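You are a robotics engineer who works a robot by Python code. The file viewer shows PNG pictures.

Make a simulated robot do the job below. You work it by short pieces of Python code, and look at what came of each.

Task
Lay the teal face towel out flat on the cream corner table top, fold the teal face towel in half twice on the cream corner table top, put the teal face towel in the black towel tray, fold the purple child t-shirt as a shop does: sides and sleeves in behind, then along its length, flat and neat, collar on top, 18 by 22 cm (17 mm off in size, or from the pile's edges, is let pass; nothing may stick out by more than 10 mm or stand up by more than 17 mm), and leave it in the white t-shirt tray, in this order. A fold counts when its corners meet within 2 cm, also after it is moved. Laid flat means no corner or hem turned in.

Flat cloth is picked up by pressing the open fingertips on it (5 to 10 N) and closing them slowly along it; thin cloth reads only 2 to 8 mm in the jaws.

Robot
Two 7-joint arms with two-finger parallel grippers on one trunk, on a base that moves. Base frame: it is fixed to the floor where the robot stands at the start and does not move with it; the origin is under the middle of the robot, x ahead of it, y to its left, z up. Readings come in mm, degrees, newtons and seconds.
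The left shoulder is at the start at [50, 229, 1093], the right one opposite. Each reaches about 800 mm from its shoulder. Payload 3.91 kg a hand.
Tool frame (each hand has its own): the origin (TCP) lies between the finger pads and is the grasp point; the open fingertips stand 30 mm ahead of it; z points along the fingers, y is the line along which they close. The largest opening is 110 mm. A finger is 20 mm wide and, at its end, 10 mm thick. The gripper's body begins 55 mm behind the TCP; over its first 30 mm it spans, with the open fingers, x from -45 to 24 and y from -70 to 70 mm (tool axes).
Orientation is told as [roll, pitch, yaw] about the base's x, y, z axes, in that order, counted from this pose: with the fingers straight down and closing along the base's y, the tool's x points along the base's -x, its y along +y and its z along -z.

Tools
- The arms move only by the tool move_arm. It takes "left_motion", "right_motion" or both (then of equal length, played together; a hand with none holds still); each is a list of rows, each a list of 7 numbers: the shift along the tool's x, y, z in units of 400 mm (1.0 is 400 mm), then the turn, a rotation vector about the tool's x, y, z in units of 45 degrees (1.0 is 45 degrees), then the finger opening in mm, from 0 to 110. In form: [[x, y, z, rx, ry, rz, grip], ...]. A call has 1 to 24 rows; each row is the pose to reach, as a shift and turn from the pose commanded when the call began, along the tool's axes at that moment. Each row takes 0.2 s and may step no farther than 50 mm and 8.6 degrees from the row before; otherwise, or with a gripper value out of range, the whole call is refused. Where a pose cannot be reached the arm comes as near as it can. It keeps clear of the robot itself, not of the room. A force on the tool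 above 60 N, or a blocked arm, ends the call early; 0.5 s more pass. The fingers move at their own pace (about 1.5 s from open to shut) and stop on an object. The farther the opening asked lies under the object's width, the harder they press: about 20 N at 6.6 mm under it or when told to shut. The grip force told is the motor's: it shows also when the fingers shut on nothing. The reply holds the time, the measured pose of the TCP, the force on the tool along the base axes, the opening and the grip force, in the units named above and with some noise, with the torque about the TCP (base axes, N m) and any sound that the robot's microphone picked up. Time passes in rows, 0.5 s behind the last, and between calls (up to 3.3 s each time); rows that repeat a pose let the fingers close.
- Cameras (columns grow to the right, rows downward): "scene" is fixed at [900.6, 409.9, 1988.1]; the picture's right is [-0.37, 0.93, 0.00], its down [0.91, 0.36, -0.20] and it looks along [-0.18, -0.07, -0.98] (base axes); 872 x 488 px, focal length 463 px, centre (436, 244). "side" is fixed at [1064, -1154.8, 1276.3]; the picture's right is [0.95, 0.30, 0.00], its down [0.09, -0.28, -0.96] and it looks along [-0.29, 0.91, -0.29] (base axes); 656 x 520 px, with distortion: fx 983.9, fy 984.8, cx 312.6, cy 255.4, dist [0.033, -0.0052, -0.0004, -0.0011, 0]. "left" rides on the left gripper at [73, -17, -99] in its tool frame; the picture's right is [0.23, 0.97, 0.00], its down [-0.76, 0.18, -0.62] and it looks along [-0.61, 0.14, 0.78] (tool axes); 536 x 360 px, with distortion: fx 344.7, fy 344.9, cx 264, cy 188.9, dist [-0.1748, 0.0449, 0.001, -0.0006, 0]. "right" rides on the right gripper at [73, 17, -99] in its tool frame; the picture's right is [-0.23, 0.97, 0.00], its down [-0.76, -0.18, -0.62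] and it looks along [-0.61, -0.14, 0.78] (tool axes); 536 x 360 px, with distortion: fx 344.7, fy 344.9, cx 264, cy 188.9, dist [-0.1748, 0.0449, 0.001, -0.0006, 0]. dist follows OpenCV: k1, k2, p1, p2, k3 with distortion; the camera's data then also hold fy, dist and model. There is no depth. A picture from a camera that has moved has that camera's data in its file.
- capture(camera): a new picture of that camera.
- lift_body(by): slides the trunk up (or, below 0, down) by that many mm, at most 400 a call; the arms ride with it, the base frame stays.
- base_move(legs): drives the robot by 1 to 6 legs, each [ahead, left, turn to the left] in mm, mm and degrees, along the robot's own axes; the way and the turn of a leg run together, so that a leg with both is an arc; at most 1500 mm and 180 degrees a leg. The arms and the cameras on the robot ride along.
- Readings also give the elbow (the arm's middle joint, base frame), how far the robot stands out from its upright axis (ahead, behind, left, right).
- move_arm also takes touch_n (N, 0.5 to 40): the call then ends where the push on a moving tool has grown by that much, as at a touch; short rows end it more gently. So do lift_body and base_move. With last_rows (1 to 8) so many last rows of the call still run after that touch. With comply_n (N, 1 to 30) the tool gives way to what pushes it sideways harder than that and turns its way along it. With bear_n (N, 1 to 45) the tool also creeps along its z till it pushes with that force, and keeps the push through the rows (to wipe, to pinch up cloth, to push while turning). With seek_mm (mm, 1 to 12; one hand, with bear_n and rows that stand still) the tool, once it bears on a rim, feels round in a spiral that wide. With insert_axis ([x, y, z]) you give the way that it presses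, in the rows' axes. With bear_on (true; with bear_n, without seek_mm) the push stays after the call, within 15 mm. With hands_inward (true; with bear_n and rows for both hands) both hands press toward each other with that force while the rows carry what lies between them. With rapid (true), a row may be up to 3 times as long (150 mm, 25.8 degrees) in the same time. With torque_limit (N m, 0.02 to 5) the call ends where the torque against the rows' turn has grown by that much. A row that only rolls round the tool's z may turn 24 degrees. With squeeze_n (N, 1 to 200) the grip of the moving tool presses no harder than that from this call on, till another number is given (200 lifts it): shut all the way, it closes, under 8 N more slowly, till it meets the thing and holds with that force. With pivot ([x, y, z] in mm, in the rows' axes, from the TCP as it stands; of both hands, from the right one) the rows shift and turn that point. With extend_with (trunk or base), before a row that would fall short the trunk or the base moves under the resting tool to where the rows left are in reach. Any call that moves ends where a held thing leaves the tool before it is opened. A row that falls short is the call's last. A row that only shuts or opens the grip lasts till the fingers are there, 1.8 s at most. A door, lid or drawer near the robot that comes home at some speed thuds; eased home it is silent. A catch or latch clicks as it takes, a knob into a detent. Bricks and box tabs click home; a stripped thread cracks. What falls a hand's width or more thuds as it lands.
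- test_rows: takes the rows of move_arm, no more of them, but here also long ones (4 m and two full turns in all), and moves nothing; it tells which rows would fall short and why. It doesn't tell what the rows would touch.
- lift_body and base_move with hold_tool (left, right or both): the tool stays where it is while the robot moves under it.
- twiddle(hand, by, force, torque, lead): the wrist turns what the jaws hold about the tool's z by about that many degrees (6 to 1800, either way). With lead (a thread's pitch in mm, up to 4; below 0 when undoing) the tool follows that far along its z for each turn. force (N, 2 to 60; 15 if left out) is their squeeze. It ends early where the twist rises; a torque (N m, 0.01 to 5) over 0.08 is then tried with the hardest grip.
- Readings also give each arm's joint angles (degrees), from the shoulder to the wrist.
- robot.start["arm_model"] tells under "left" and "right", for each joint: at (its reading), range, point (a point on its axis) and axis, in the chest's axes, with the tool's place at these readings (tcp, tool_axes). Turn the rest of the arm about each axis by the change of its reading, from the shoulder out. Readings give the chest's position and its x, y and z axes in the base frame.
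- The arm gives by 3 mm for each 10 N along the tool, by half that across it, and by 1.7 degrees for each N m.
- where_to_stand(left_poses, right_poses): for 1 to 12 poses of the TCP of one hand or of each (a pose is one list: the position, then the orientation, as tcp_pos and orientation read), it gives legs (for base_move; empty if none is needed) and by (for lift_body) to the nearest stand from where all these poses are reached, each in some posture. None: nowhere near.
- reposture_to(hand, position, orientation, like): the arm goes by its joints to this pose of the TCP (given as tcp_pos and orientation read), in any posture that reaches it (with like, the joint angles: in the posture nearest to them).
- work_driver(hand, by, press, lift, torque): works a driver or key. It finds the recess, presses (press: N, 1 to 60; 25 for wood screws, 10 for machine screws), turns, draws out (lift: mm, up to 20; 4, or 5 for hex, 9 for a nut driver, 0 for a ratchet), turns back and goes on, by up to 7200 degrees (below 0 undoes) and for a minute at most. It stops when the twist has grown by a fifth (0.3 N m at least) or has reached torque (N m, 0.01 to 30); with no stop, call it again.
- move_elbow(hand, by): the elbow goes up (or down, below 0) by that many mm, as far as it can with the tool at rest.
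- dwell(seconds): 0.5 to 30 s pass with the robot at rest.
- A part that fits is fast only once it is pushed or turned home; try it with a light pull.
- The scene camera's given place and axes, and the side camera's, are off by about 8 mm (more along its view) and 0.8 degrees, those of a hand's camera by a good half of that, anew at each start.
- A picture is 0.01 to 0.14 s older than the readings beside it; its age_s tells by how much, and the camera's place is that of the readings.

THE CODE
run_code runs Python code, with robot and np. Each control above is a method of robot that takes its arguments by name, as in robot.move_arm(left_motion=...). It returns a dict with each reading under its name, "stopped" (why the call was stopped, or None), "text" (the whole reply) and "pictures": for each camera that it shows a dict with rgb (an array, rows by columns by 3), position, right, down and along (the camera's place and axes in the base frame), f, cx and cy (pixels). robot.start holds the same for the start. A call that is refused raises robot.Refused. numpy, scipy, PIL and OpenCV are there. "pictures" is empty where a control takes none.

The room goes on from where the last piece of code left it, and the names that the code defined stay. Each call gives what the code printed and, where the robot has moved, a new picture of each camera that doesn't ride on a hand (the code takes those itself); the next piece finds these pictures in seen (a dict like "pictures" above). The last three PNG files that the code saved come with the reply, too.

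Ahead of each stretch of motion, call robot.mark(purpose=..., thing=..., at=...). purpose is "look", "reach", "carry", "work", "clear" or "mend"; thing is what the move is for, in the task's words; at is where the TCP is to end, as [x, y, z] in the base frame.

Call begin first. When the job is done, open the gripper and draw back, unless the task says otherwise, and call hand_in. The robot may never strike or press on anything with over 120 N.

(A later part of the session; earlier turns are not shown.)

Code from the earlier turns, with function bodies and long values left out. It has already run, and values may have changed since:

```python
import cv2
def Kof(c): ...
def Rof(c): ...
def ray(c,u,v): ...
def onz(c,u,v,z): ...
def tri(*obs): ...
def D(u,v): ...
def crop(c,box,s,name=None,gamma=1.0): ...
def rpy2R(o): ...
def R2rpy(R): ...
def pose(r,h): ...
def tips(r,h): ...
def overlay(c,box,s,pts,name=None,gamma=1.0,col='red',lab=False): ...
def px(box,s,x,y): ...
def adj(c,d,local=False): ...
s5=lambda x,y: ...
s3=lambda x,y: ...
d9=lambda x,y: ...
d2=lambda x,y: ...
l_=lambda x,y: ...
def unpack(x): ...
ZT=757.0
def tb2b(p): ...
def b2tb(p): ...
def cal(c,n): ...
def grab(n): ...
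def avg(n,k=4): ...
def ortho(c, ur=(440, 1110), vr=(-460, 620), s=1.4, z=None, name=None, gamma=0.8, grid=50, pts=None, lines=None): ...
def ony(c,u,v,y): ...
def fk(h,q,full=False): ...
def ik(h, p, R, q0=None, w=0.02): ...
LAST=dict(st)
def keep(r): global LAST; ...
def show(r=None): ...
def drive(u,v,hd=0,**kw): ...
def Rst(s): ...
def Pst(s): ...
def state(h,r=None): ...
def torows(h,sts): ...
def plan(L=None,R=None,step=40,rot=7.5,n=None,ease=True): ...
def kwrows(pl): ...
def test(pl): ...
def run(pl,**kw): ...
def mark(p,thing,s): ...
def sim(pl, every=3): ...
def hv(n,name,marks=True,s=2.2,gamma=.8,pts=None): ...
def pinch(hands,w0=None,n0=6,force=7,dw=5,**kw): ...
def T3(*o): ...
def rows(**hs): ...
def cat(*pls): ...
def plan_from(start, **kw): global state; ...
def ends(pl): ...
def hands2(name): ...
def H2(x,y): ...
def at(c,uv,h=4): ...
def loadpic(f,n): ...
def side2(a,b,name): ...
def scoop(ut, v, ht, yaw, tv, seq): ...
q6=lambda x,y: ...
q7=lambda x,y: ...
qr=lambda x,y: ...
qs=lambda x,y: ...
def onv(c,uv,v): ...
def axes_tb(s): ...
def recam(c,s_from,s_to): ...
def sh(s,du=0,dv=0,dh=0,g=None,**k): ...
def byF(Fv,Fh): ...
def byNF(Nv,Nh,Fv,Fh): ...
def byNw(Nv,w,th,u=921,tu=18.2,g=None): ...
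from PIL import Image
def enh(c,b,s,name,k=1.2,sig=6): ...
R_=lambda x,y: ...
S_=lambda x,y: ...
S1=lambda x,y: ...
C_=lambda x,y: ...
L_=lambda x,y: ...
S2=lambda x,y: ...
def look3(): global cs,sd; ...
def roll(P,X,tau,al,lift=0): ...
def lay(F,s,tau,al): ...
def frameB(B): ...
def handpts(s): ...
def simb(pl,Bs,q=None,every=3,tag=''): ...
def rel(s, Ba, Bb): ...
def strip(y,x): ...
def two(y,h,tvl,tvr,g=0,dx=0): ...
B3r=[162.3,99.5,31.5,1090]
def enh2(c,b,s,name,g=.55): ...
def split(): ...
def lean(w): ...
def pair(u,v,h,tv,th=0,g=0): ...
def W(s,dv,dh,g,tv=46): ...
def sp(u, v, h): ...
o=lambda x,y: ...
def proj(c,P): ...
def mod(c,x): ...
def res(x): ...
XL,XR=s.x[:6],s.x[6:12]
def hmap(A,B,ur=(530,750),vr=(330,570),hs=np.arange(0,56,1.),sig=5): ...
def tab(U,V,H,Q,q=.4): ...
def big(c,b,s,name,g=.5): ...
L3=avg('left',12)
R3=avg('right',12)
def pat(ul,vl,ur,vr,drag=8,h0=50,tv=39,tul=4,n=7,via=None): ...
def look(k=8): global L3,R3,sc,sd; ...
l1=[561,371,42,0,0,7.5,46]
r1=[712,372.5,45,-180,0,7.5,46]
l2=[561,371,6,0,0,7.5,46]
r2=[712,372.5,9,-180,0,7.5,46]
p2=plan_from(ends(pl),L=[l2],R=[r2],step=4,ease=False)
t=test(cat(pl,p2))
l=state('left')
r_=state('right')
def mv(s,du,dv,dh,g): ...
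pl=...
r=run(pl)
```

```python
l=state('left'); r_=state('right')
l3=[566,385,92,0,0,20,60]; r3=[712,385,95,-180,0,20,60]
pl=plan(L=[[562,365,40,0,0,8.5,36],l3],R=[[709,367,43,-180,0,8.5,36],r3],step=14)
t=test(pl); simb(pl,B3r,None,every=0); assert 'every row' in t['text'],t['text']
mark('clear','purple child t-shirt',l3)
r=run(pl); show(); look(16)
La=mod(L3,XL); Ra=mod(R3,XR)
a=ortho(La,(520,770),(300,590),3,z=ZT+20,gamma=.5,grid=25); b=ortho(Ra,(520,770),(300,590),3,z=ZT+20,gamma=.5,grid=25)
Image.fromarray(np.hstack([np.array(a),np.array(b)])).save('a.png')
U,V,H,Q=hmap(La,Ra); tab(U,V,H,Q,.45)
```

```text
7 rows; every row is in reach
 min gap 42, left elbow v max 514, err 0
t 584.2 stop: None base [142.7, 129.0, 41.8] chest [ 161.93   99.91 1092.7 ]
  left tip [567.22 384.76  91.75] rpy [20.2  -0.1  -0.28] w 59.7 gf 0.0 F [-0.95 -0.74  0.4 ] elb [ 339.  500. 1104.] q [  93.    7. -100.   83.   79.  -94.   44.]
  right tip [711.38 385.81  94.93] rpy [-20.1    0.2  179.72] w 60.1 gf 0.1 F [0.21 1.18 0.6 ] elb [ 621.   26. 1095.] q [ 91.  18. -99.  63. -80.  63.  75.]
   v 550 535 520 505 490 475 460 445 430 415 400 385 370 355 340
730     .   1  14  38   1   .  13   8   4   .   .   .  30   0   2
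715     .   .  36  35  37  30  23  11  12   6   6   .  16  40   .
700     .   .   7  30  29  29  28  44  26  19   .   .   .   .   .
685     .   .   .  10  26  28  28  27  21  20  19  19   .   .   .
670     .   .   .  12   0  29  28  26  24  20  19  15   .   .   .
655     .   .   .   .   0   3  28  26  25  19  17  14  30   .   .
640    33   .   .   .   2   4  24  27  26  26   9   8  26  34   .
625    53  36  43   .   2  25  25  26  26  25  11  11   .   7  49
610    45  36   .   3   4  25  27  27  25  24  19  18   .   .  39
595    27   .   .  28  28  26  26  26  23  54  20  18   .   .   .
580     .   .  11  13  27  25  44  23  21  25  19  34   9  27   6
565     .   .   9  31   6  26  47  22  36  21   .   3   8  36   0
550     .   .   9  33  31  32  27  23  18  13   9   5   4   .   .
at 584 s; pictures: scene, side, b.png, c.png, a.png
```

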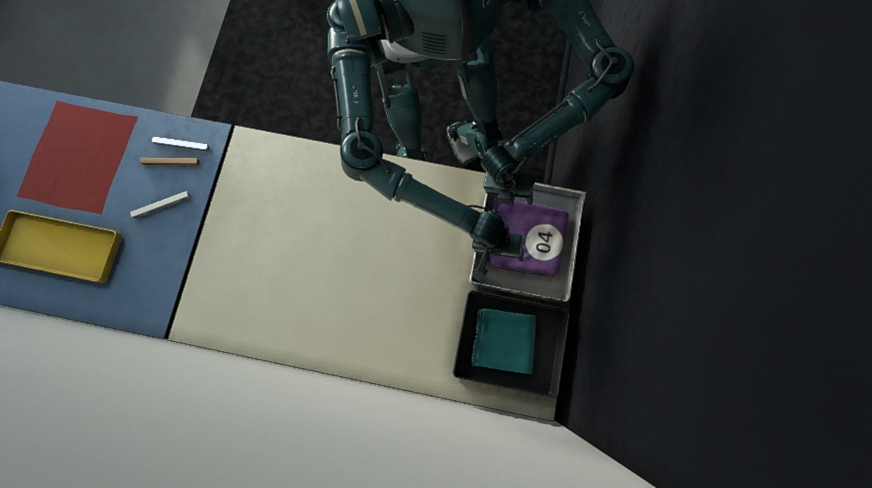

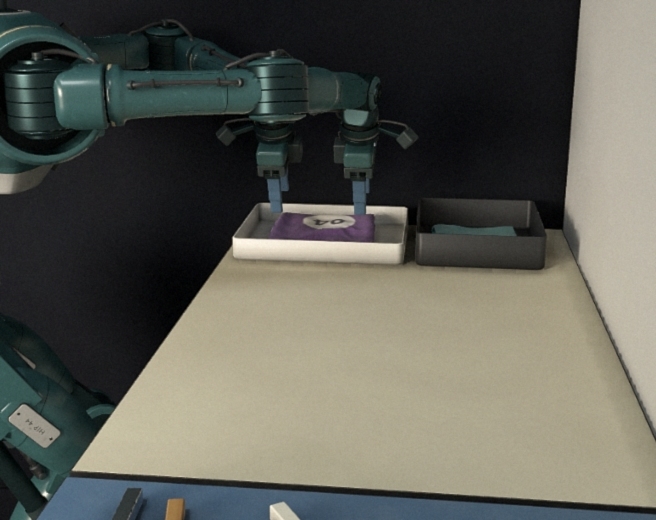

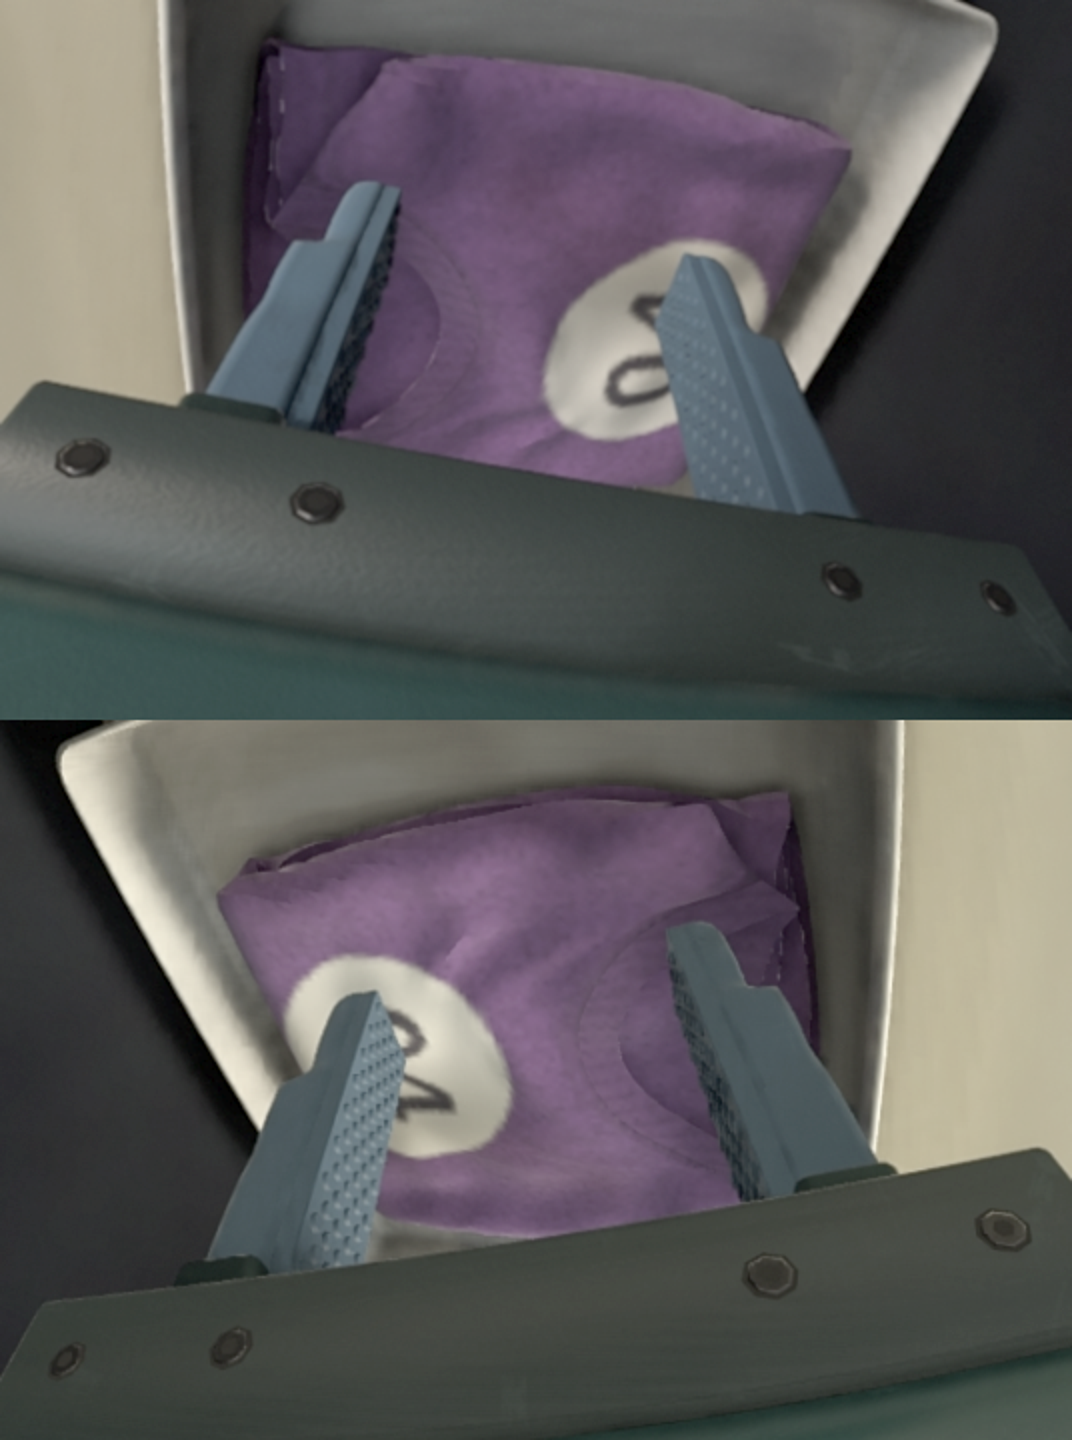

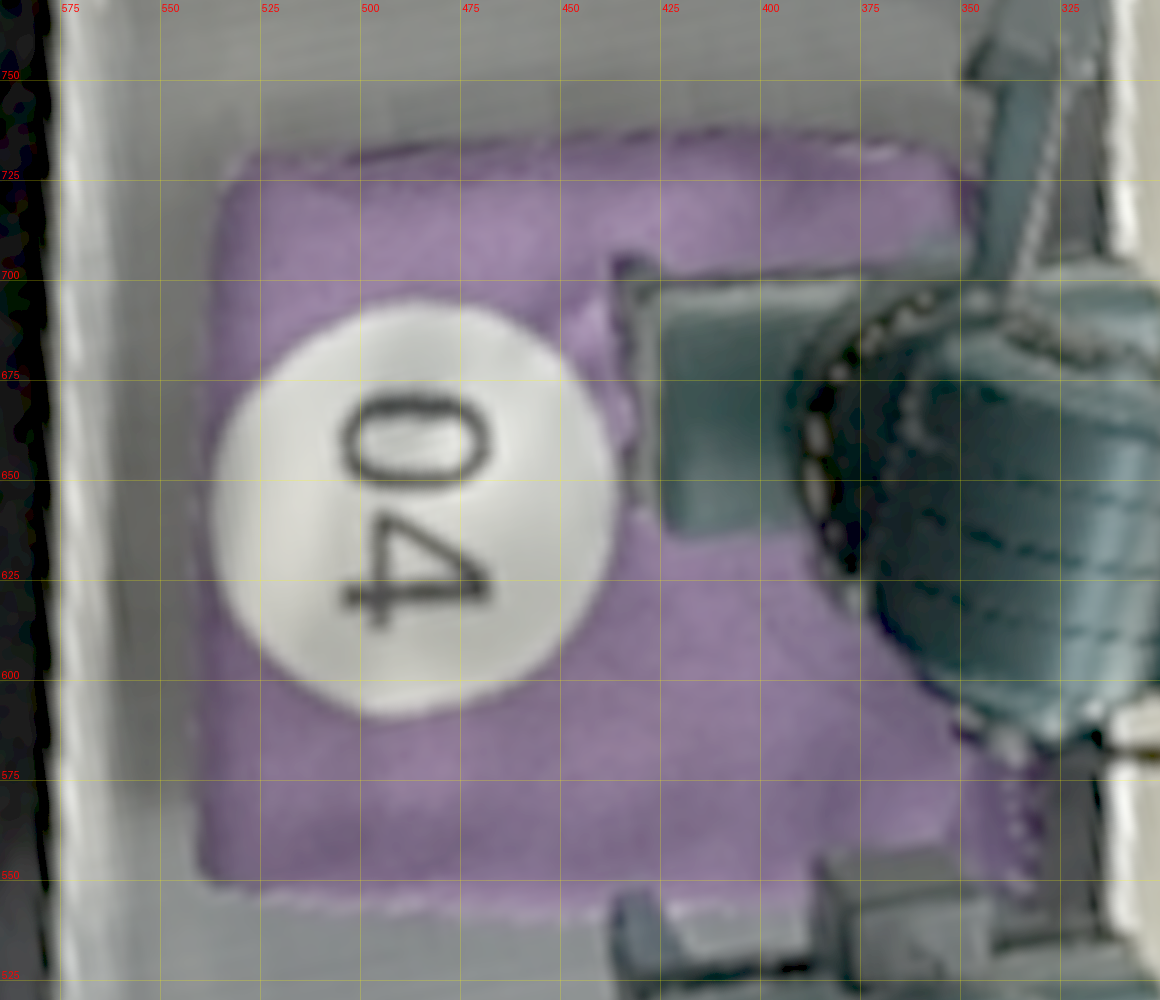

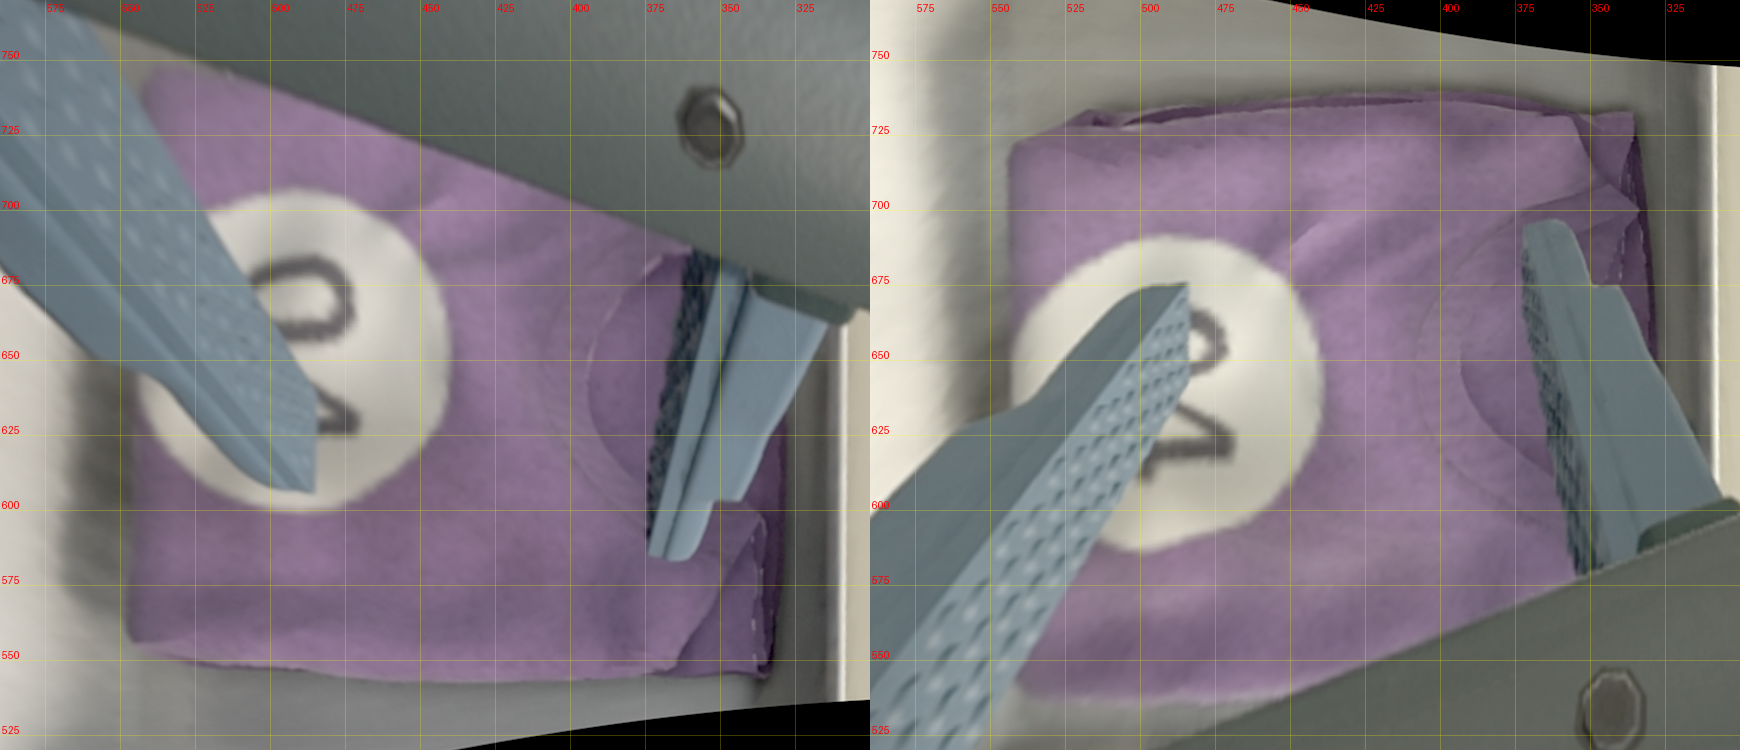

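```python
tv=44
la=[568,527,54,0,0,tv,0]; ra=[710,521,59,-180,4,tv,0]
lb=[568,527,10,0,0,tv,0]; rb=[710,521,13,-180,4,tv,0]
pl=plan(L=[[567,460,88,0,0,35,10],la],R=[[711,457,91,-180,2,35,10],ra],step=24)
p2=plan_from(ends(pl),L=[lb],R=[rb],step=5,ease=False)
t=test(cat(pl,p2)); simb(cat(pl,p2),B3r,None,every=3); print(t['text'][:300])
```

```text
17 rows; every row is in reach
 0 gap 39  l q[  94    7 -102   83   78  -95   44] e0 elb[339 500 348] r q[ 90  17 -98  62 -80  60  75] e0 elb[620  27 333]
 3 gap 36  l q[  95    9 -110   82   70  -96   42] e0 elb[333 507 352] r q[ 85  11 -95  55 -82  46  71] e0 elb[607  55 303]
 6 gap 31  l q[  92   10 -116   78   63  -93   41] e0 elb[331 511 335] r q[ 78   2 -91  41 -80  38  62] e0 elb[580  96 270]
 9 gap 31  l q[  91    9 -117   77   62  -92   42] e0 elb[332 509 327] r q[ 77   1 -91  39 -80  37  60] e0 elb[576  99 262]
 12 gap 31  l q[  89    9 -118   75   61  -91   42] e0 elb[334 507 319] r q[ 75   0 -90  36 -79  36  57] e0 elb[571 103 254]
 15 gap 31  l q[  88    8 -118   74   61  -90   43] e0 elb[335 504 311] r q[ 74  -1 -90  34 -79  36  55] e0 elb[565 107 247]
 16 gap 31  l q[  87    8 -118   73   60  -90   43] e0 elb[336 503 309] r q[ 73  -1 -89  33 -78  36  54] e0 elb[563 109 244]
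 min gap 31, left elbow v max 511, err 0
every row is in reach
at 584 s; pictures: scene, side
```

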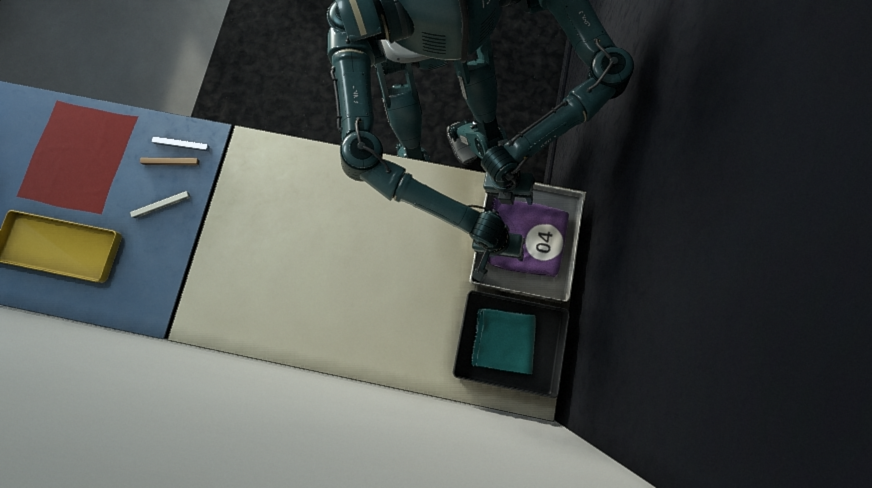

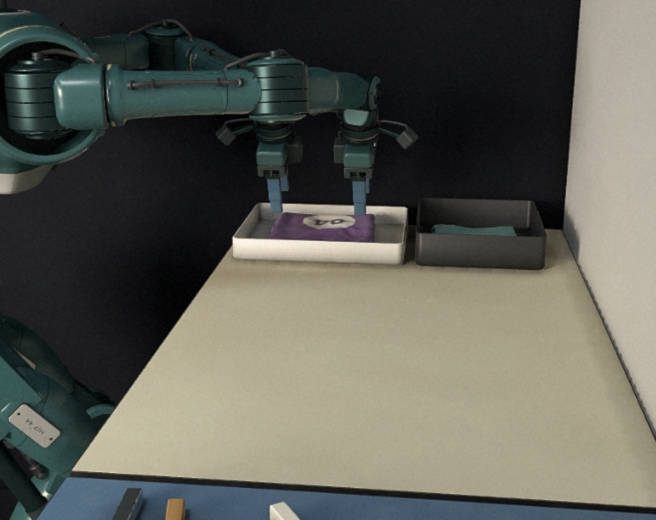

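```python
mark('work','purple child t-shirt',[568,527,20,0,0,44,0])
run(pl); r=run(plan(L=[lb],R=[rb],step=5,ease=False),touch_n=10); show()
look(6)
```

```text
STOPPED stopped in row 9 (left hand): the force on the tool changed by as much as was asked; the commanded pose now lies on the row's line, as far along as the tool got
t 588.5 stop: stopped in row 9 (left hand): the force on the tool changed by as much as was asked; the commanded pose now lies on the row's line, as far along as the tool got base [142.7, 129.0, 41.8] chest [ 161.86   99.51 1090.9 ]
  left tip [568.43 526.11  19.23] rpy [44.3  -0.2   0.32] w 0.0 gf 15.8 F [-1.44 -0.65  5.5 ] elb [ 334.  504. 1068.] q [  87.    8. -117.   74.   60.  -91.   42.]
  right tip [711.15 521.57  23.95] rpy [-44.5    4.   178.52] w 0.0 gf 15.3 F [0.8  1.07 5.4 ] elb [ 568.  105. 1006.] q [ 74.  -0. -90.  35. -79.  36.  56.]
at 588 s; pictures: scene, side, b.png, a.png, c.png
```

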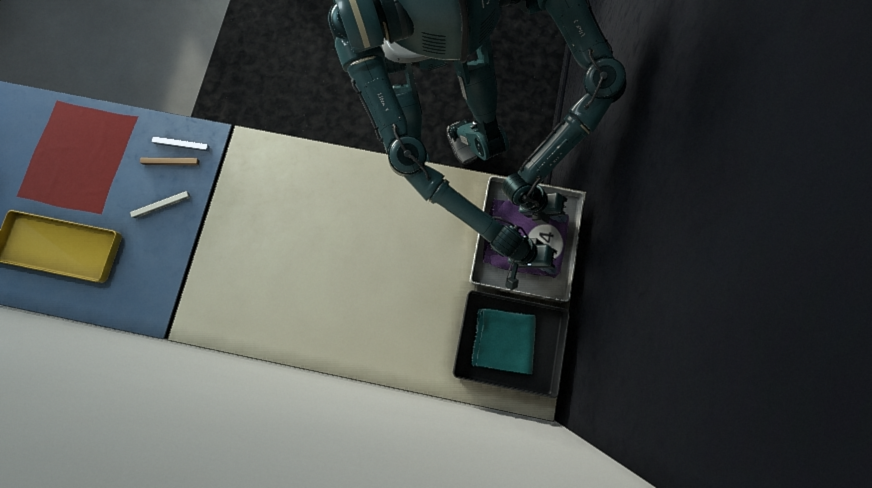

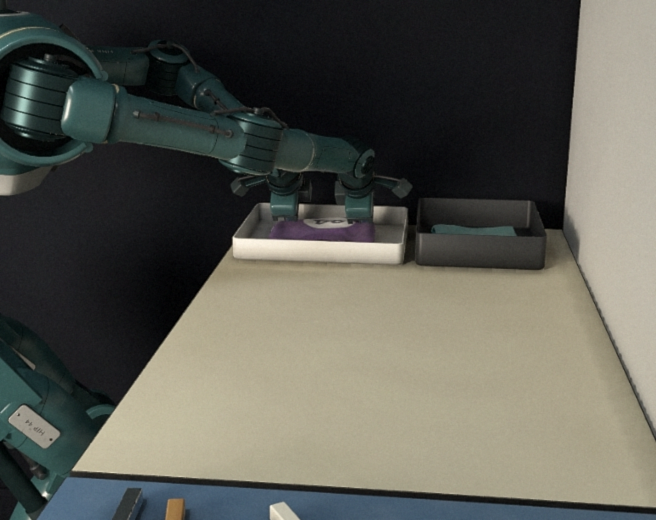

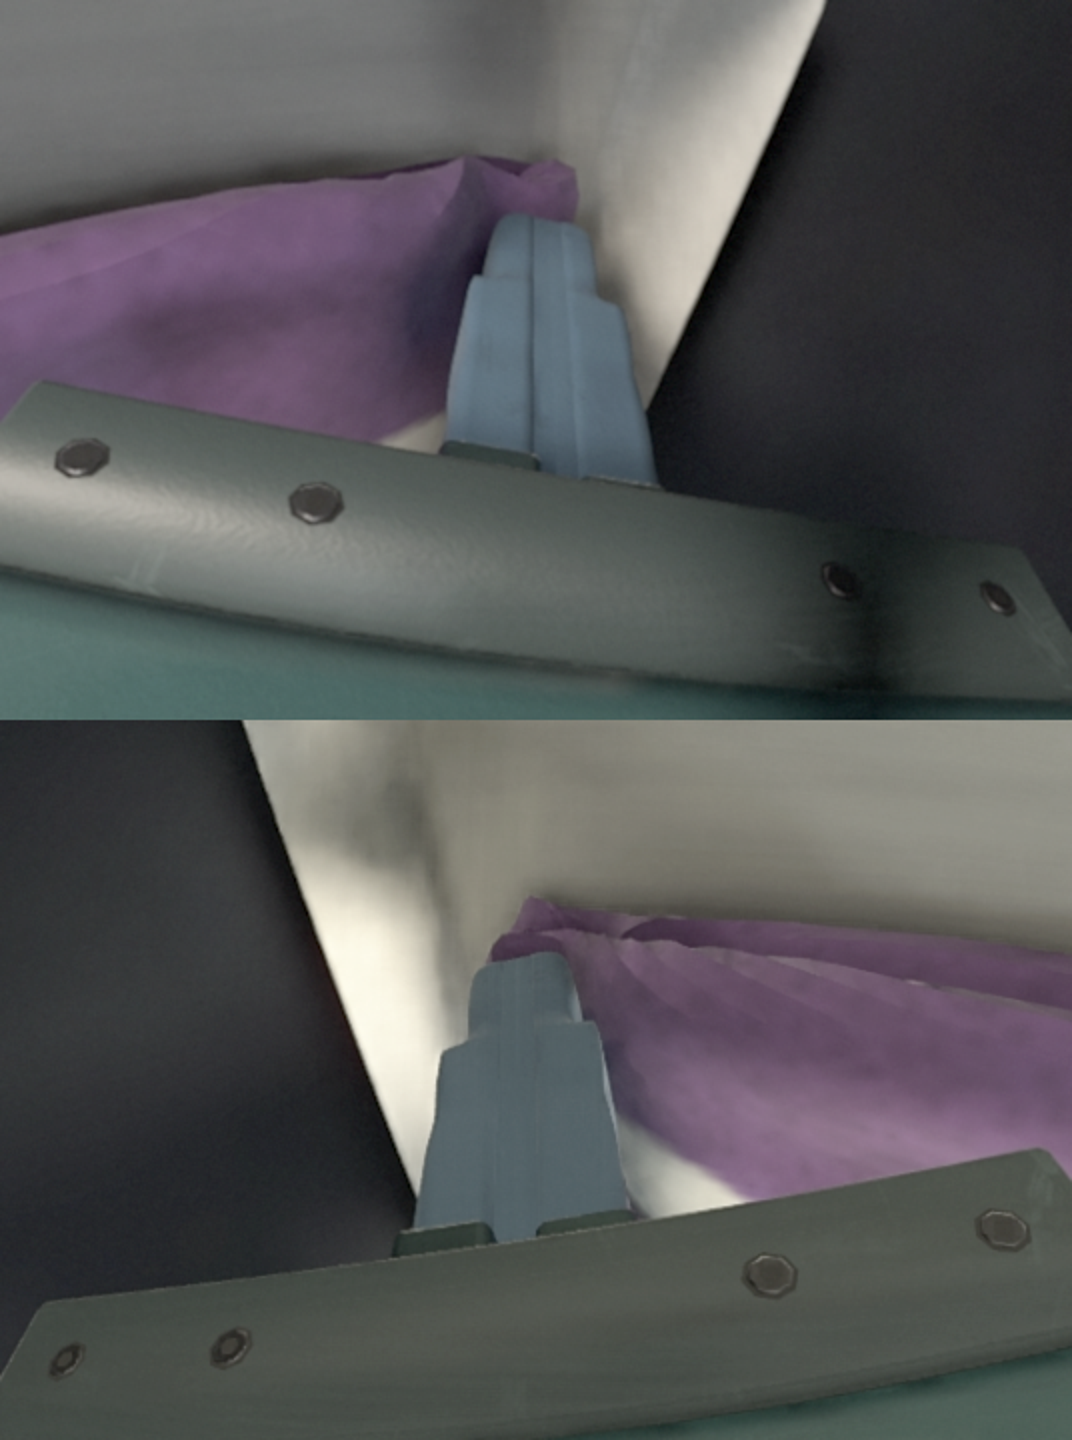

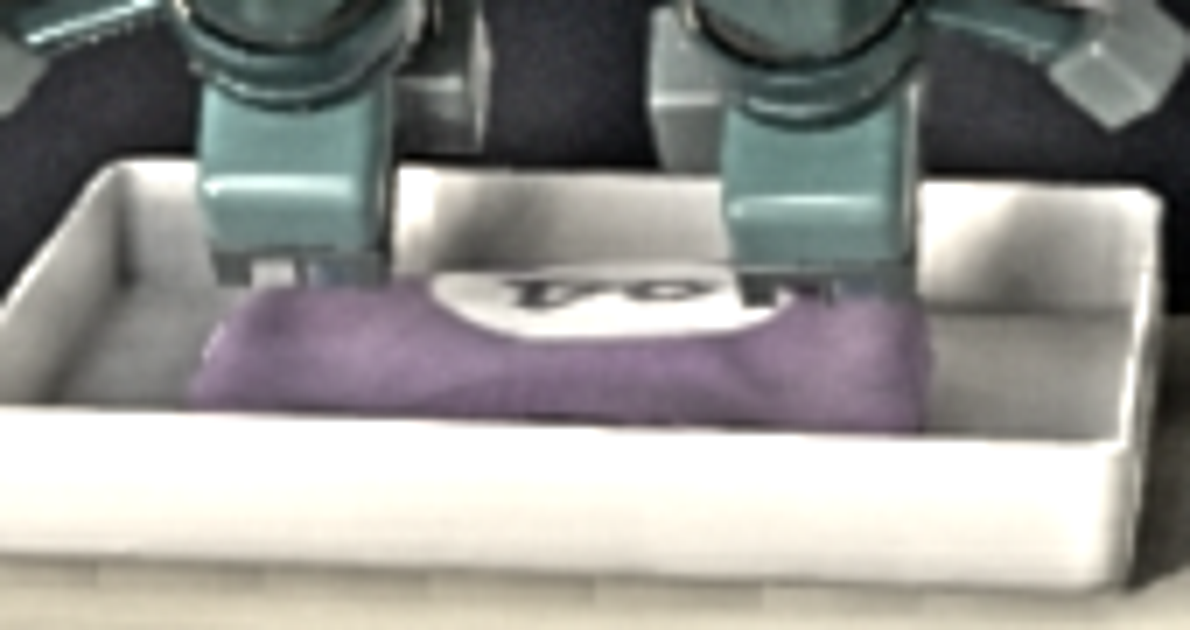

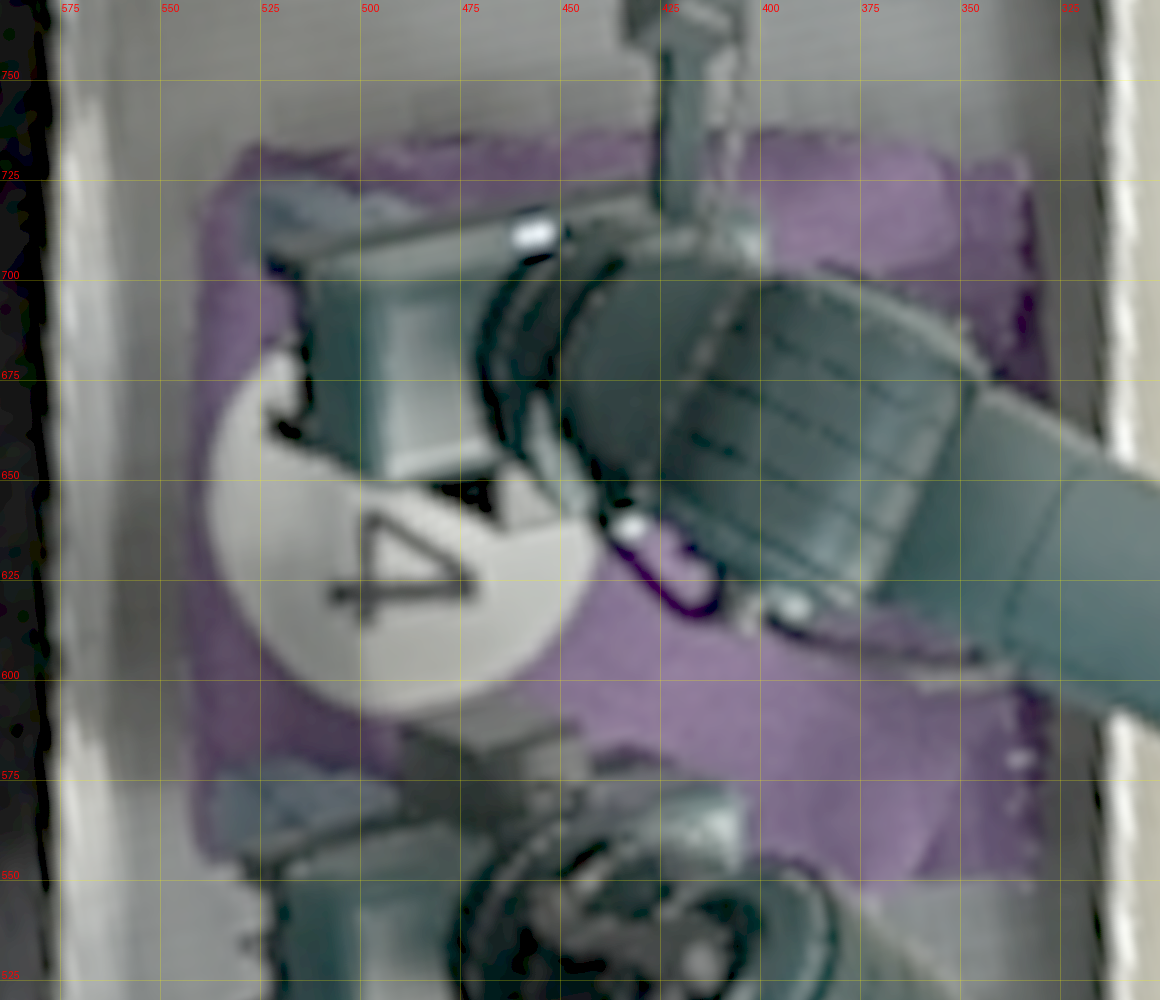

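```python
l=[562,352,135,0,0,28,92]; r_=[716,352,138,-180,0,28,92]
pl=plan(L=[[568,518,55,0,0,44,0],[566,450,112,0,0,38,45],l],R=[[711,513,59,-180,3,44,0],[713,448,115,-180,1,38,45],r_],step=26)
t=test(pl); simb(pl,B3r,None,every=0); assert 'every row' in t['text'],t['text']
mark('clear','purple child t-shirt',l)
r=run(pl); show(); look(20)
La=mod(L3,XL); Ra=mod(R3,XR)
U,V,H,Q=hmap(La,Ra,ur=(530,750),vr=(320,560),hs=np.arange(0,46,1.)); tab(U,V,H,Q,.42)
im=cv2.applyColorMap((H*255/45).astype(np.uint8),cv2.COLORMAP_TURBO)[...,::-1].copy(); im[Q<.35]=0
Image.fromarray(im).resize((960,880),Image.NEAREST).save('d.png')
```

```text
10 rows; every row is in reach
 min gap 32, left elbow v max 509, err 0
t 590.9 stop: None base [142.7, 129.0, 41.8] chest [ 162.46  100.01 1091.3 ]
  left tip [560.42 353.11 134.34] rpy [27.3   0.1  -0.48] w 92.4 gf 0.0 F [-0.86 -0.25  0.2 ] elb [ 355.  468. 1131.] q [  98.    0. -100.   84.   82. -102.   49.]
  right tip [715.79 351.71 136.74] rpy [ -27.7    -0.1  -179.88] w 91.7 gf 0.1 F [0.7 1.6 0.4] elb [ 634.  -39. 1103.] q [ 93.  30. -95.  76. -80.  60.  76.]
   v 550 535 520 505 490 475 460 445 430 415 400 385 370 355 340
730    29  38  27  22  32  31  21  19  28  36  25  24  20  19  10
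715    38  38  11  11  31  32  31   9  27  26  24  25  18  18   9
700    40  45   8  30  29  31  30  25  20  20  20  19  19  18  17
685    36  41  29  30  30  31  28  27  21  20  19  19   5  18   9
670    35  45  27  28  30  32  31  29  24  20  19  14  13  13   0
655     8  16  27  38   1  27  26  29  31  20  18  12  11  11   6
640    30  15  27  27  25  24  24  24  26  23  13   8   8   9   8
625    28  27  27  24  24  24  25  25  25  24  21  14   8   9   .
610    29  40  27  27  26  25  27  26  26  24  20  15  14  16   .
595    24  41  28  30  30  26  26  26  24  22  20  18   2  17   .
580    45  18  27  28  29  27  24  23  21  21  19  19  20  18   4
565    45  24  27  28  30  28  27  23  22  22  19  21  23  20   4
550    45  25  27  27  36  25  24  26  25  24  22  21  24  42  23
at 591 s; pictures: scene, side, a.png, c.png, d.png
```

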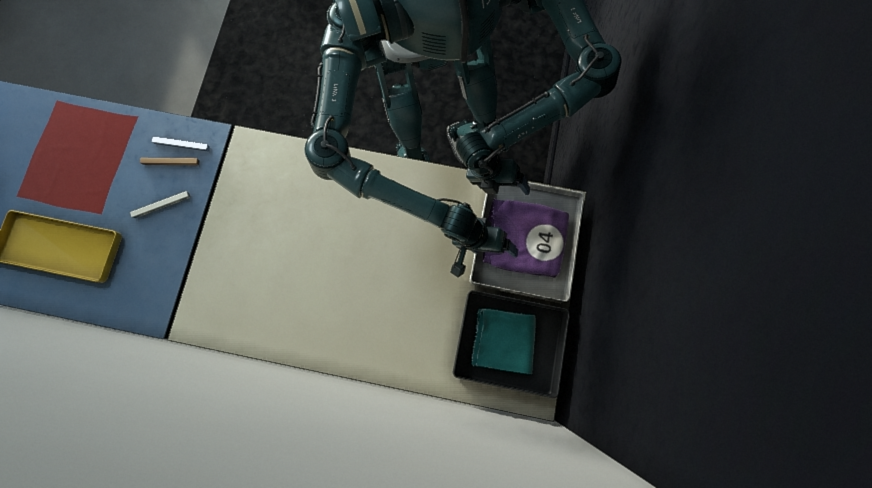

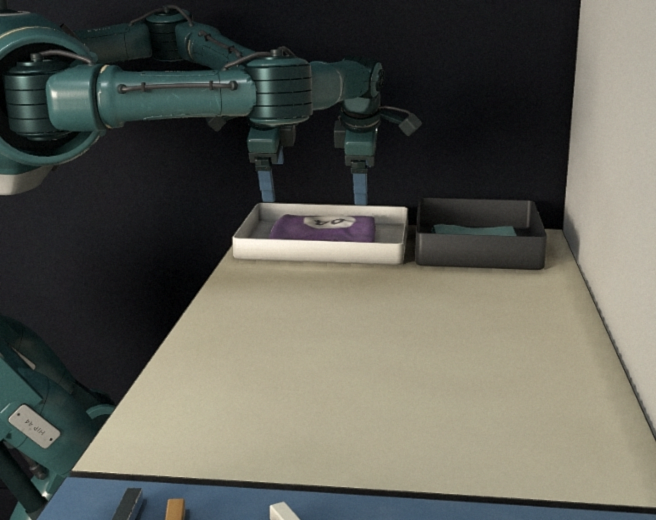

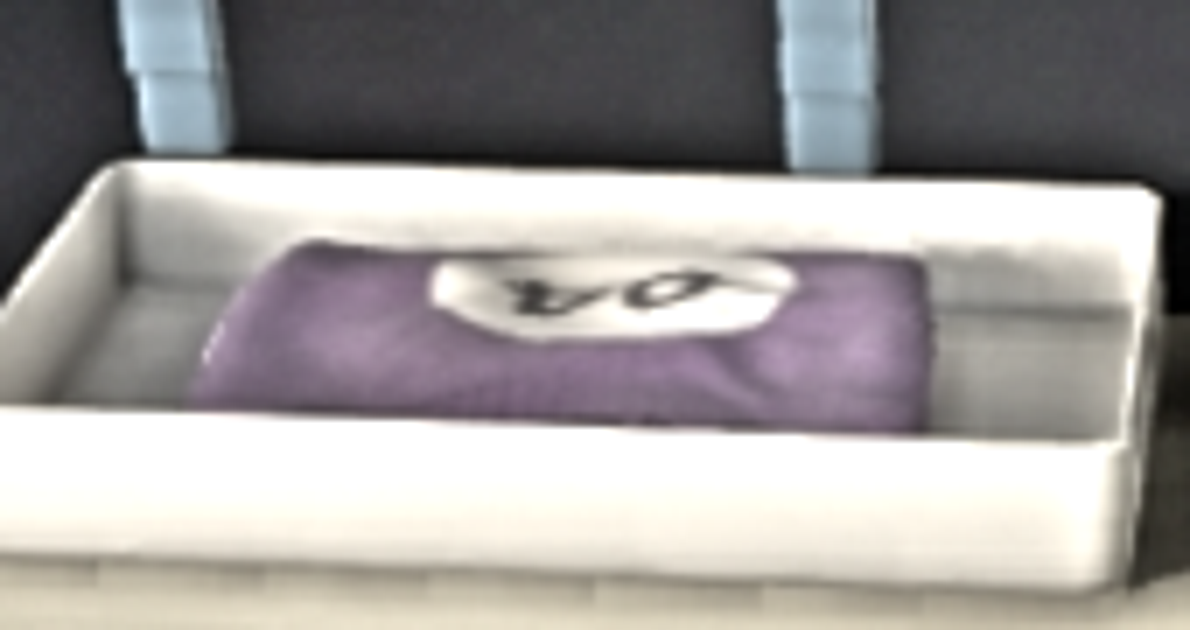

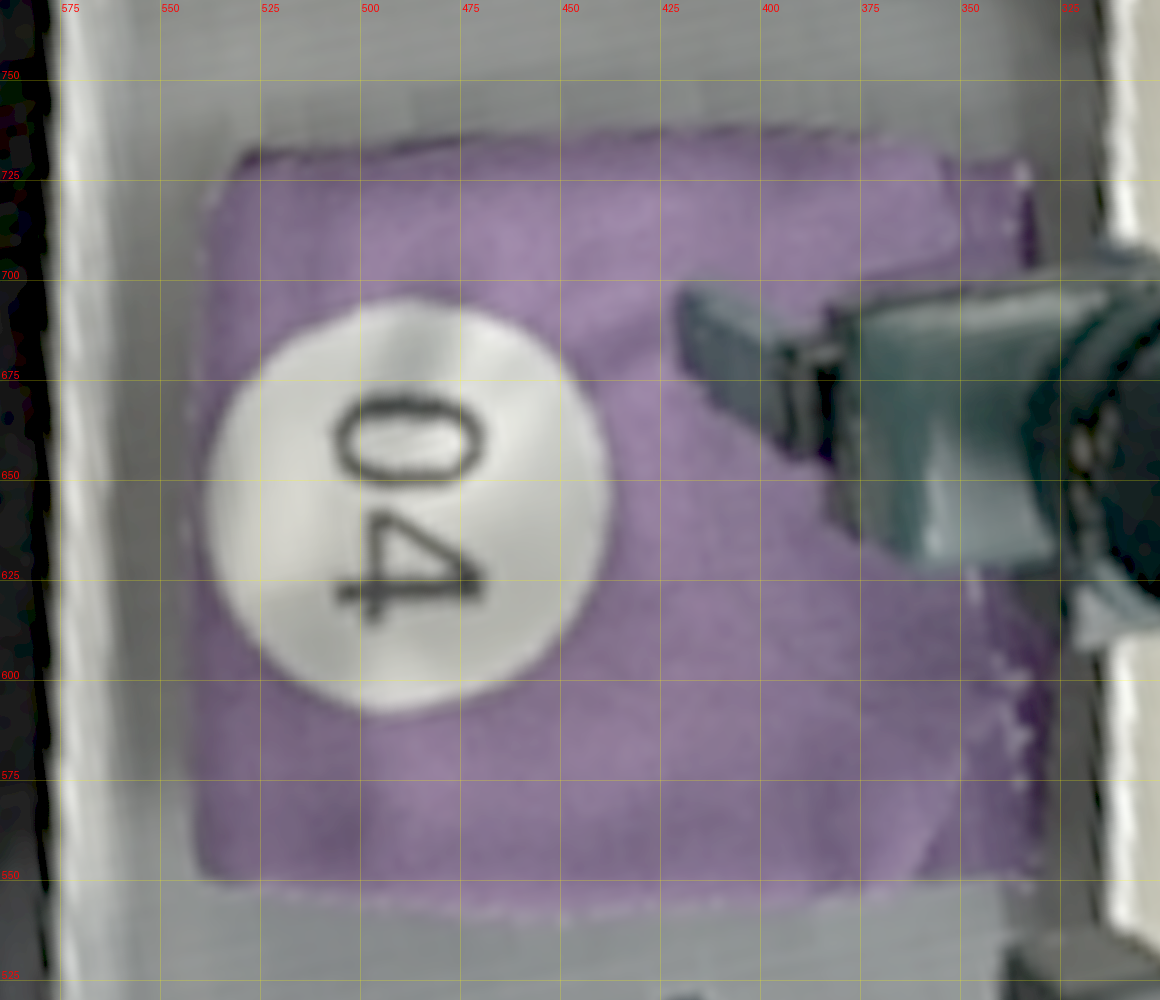

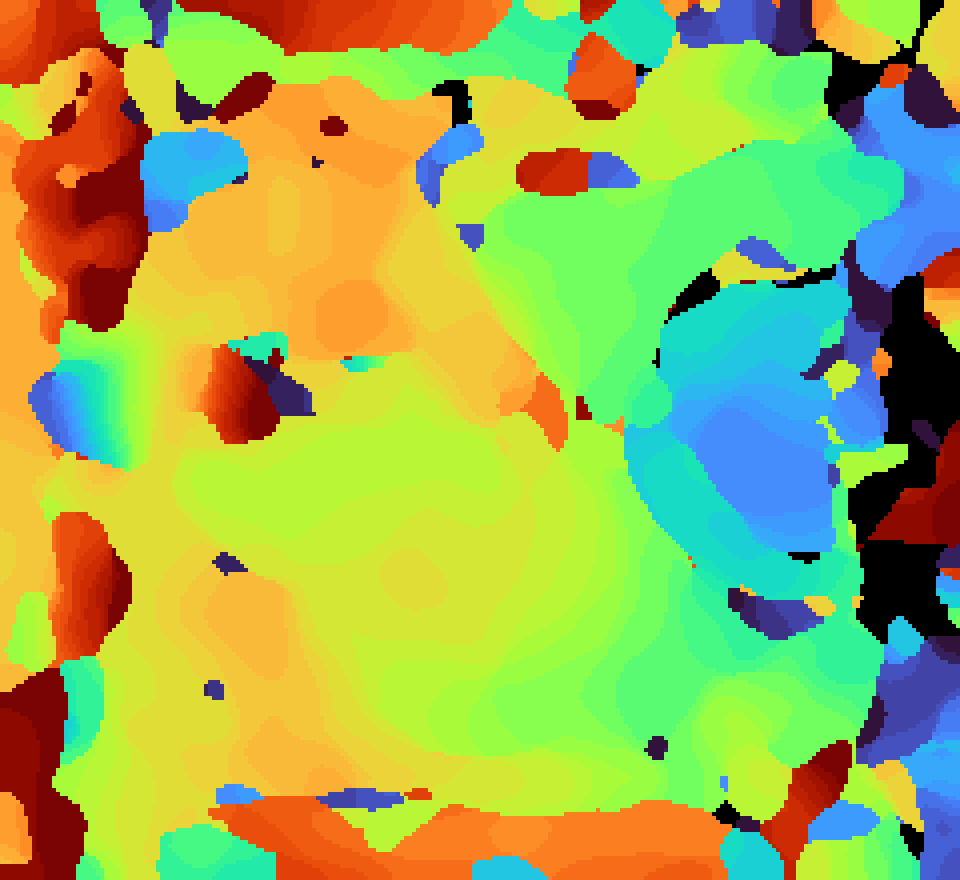

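```python
sc=avg('scene',24)
def outline(c,h,ur=(525,755),vr=(315,560),s=4):
    ortho(c,ur,vr,s,z=ZT+h,grid=0); a=ortho.raw.astype(float); U=ortho.U; V=ortho.V
    p=((a[...,0]+a[...,2])/2-a[...,1]); n=p/(a.mean(2)+3)
    return U,V,p,n,a
def edge(U,V,p,v,side,w=5):
    m=abs(V[0]-v)<w; pr=p[:,m].mean(1); u=U[:,0]
    if side=='L': ins=np.median(pr[(u>553)&(u<560)]); out=np.median(pr[(u>526)&(u<533)]); k=(u<560)
    else: ins=np.median(pr[(u>716)&(u<724)]); out=np.median(pr[(u>746)&(u<754)]); k=(u>716)
    f=(pr[k]-out)/(ins-out); uu=u[k]; i=np.where(f>.5)[0]
    if not len(i): return np.nan
    return uu[i].min() if side=='L' else uu[i].max()
vs=list(range(530,335,-15))
print('v      ',' '.join('%6d'%v for v in vs))
for nm,c,h,side in [('scL',sc,19,'L'),('LcL',La,19,'L'),('scR',sc,10,'R'),('RcR',Ra,10,'R')]:
    U,V,p,n,a=outline(c,h)
    print(nm,'p  ',' '.join('%6.1f'%edge(U,V,p,v,side) for v in vs))
    print(nm,'n  ',' '.join('%6.1f'%edge(U,V,n,v,side) for v in vs))
enh(L3,(120,0,430,250),4.5,'a.png',k=.9,sig=16); enh(R3,(80,0,430,270),4.2,'b.png',k=.9,sig=16)
a=ortho(La,(520,770),(300,590),3,z=ZT+19,gamma=.5,grid=25); b=ortho(Ra,(520,770),(300,590),3,z=ZT+14,gamma=.5,grid=25)
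Image.fromarray(np.hstack([np.array(a),np.array(b)])).save('c.png')
```

```text
v          530    515    500    485    470    455    440    425    410    395    380    365    350
scL p    547.9  545.1  542.9  541.9  540.1  539.4  540.4  541.1  542.4  541.6  544.1  547.1  550.1
scL n    549.1  546.9  544.9  542.9  541.4  540.9  541.9  542.6  543.6  542.9  545.9  547.6  550.9
LcL p    550.9  548.4  546.9  545.6  543.9  543.1  543.4  543.4  544.1  544.4  545.1  545.9  546.1
LcL n    551.4  548.9  547.1  545.6  543.9  543.4  543.6  543.6  544.1  544.4  545.1  545.4  545.6
scR p    727.1  728.9  729.6  730.4  731.6  732.1  733.4  733.9  734.6  734.1  732.4  732.1  727.6
scR n    729.1  729.9  730.6  732.6  733.6  733.9  735.4  735.9  736.4  735.6  734.1  732.6  727.9
RcR p    729.4  729.9  730.4  731.9  733.4  733.6  734.4  735.1  736.4  735.9  733.4  730.6  728.1
RcR n    729.6  729.6  731.1  732.9  733.9  734.4  735.4  736.4  736.9  736.6  735.1  731.4  728.4
at 591 s; pictures: a.png, b.png, c.png
```

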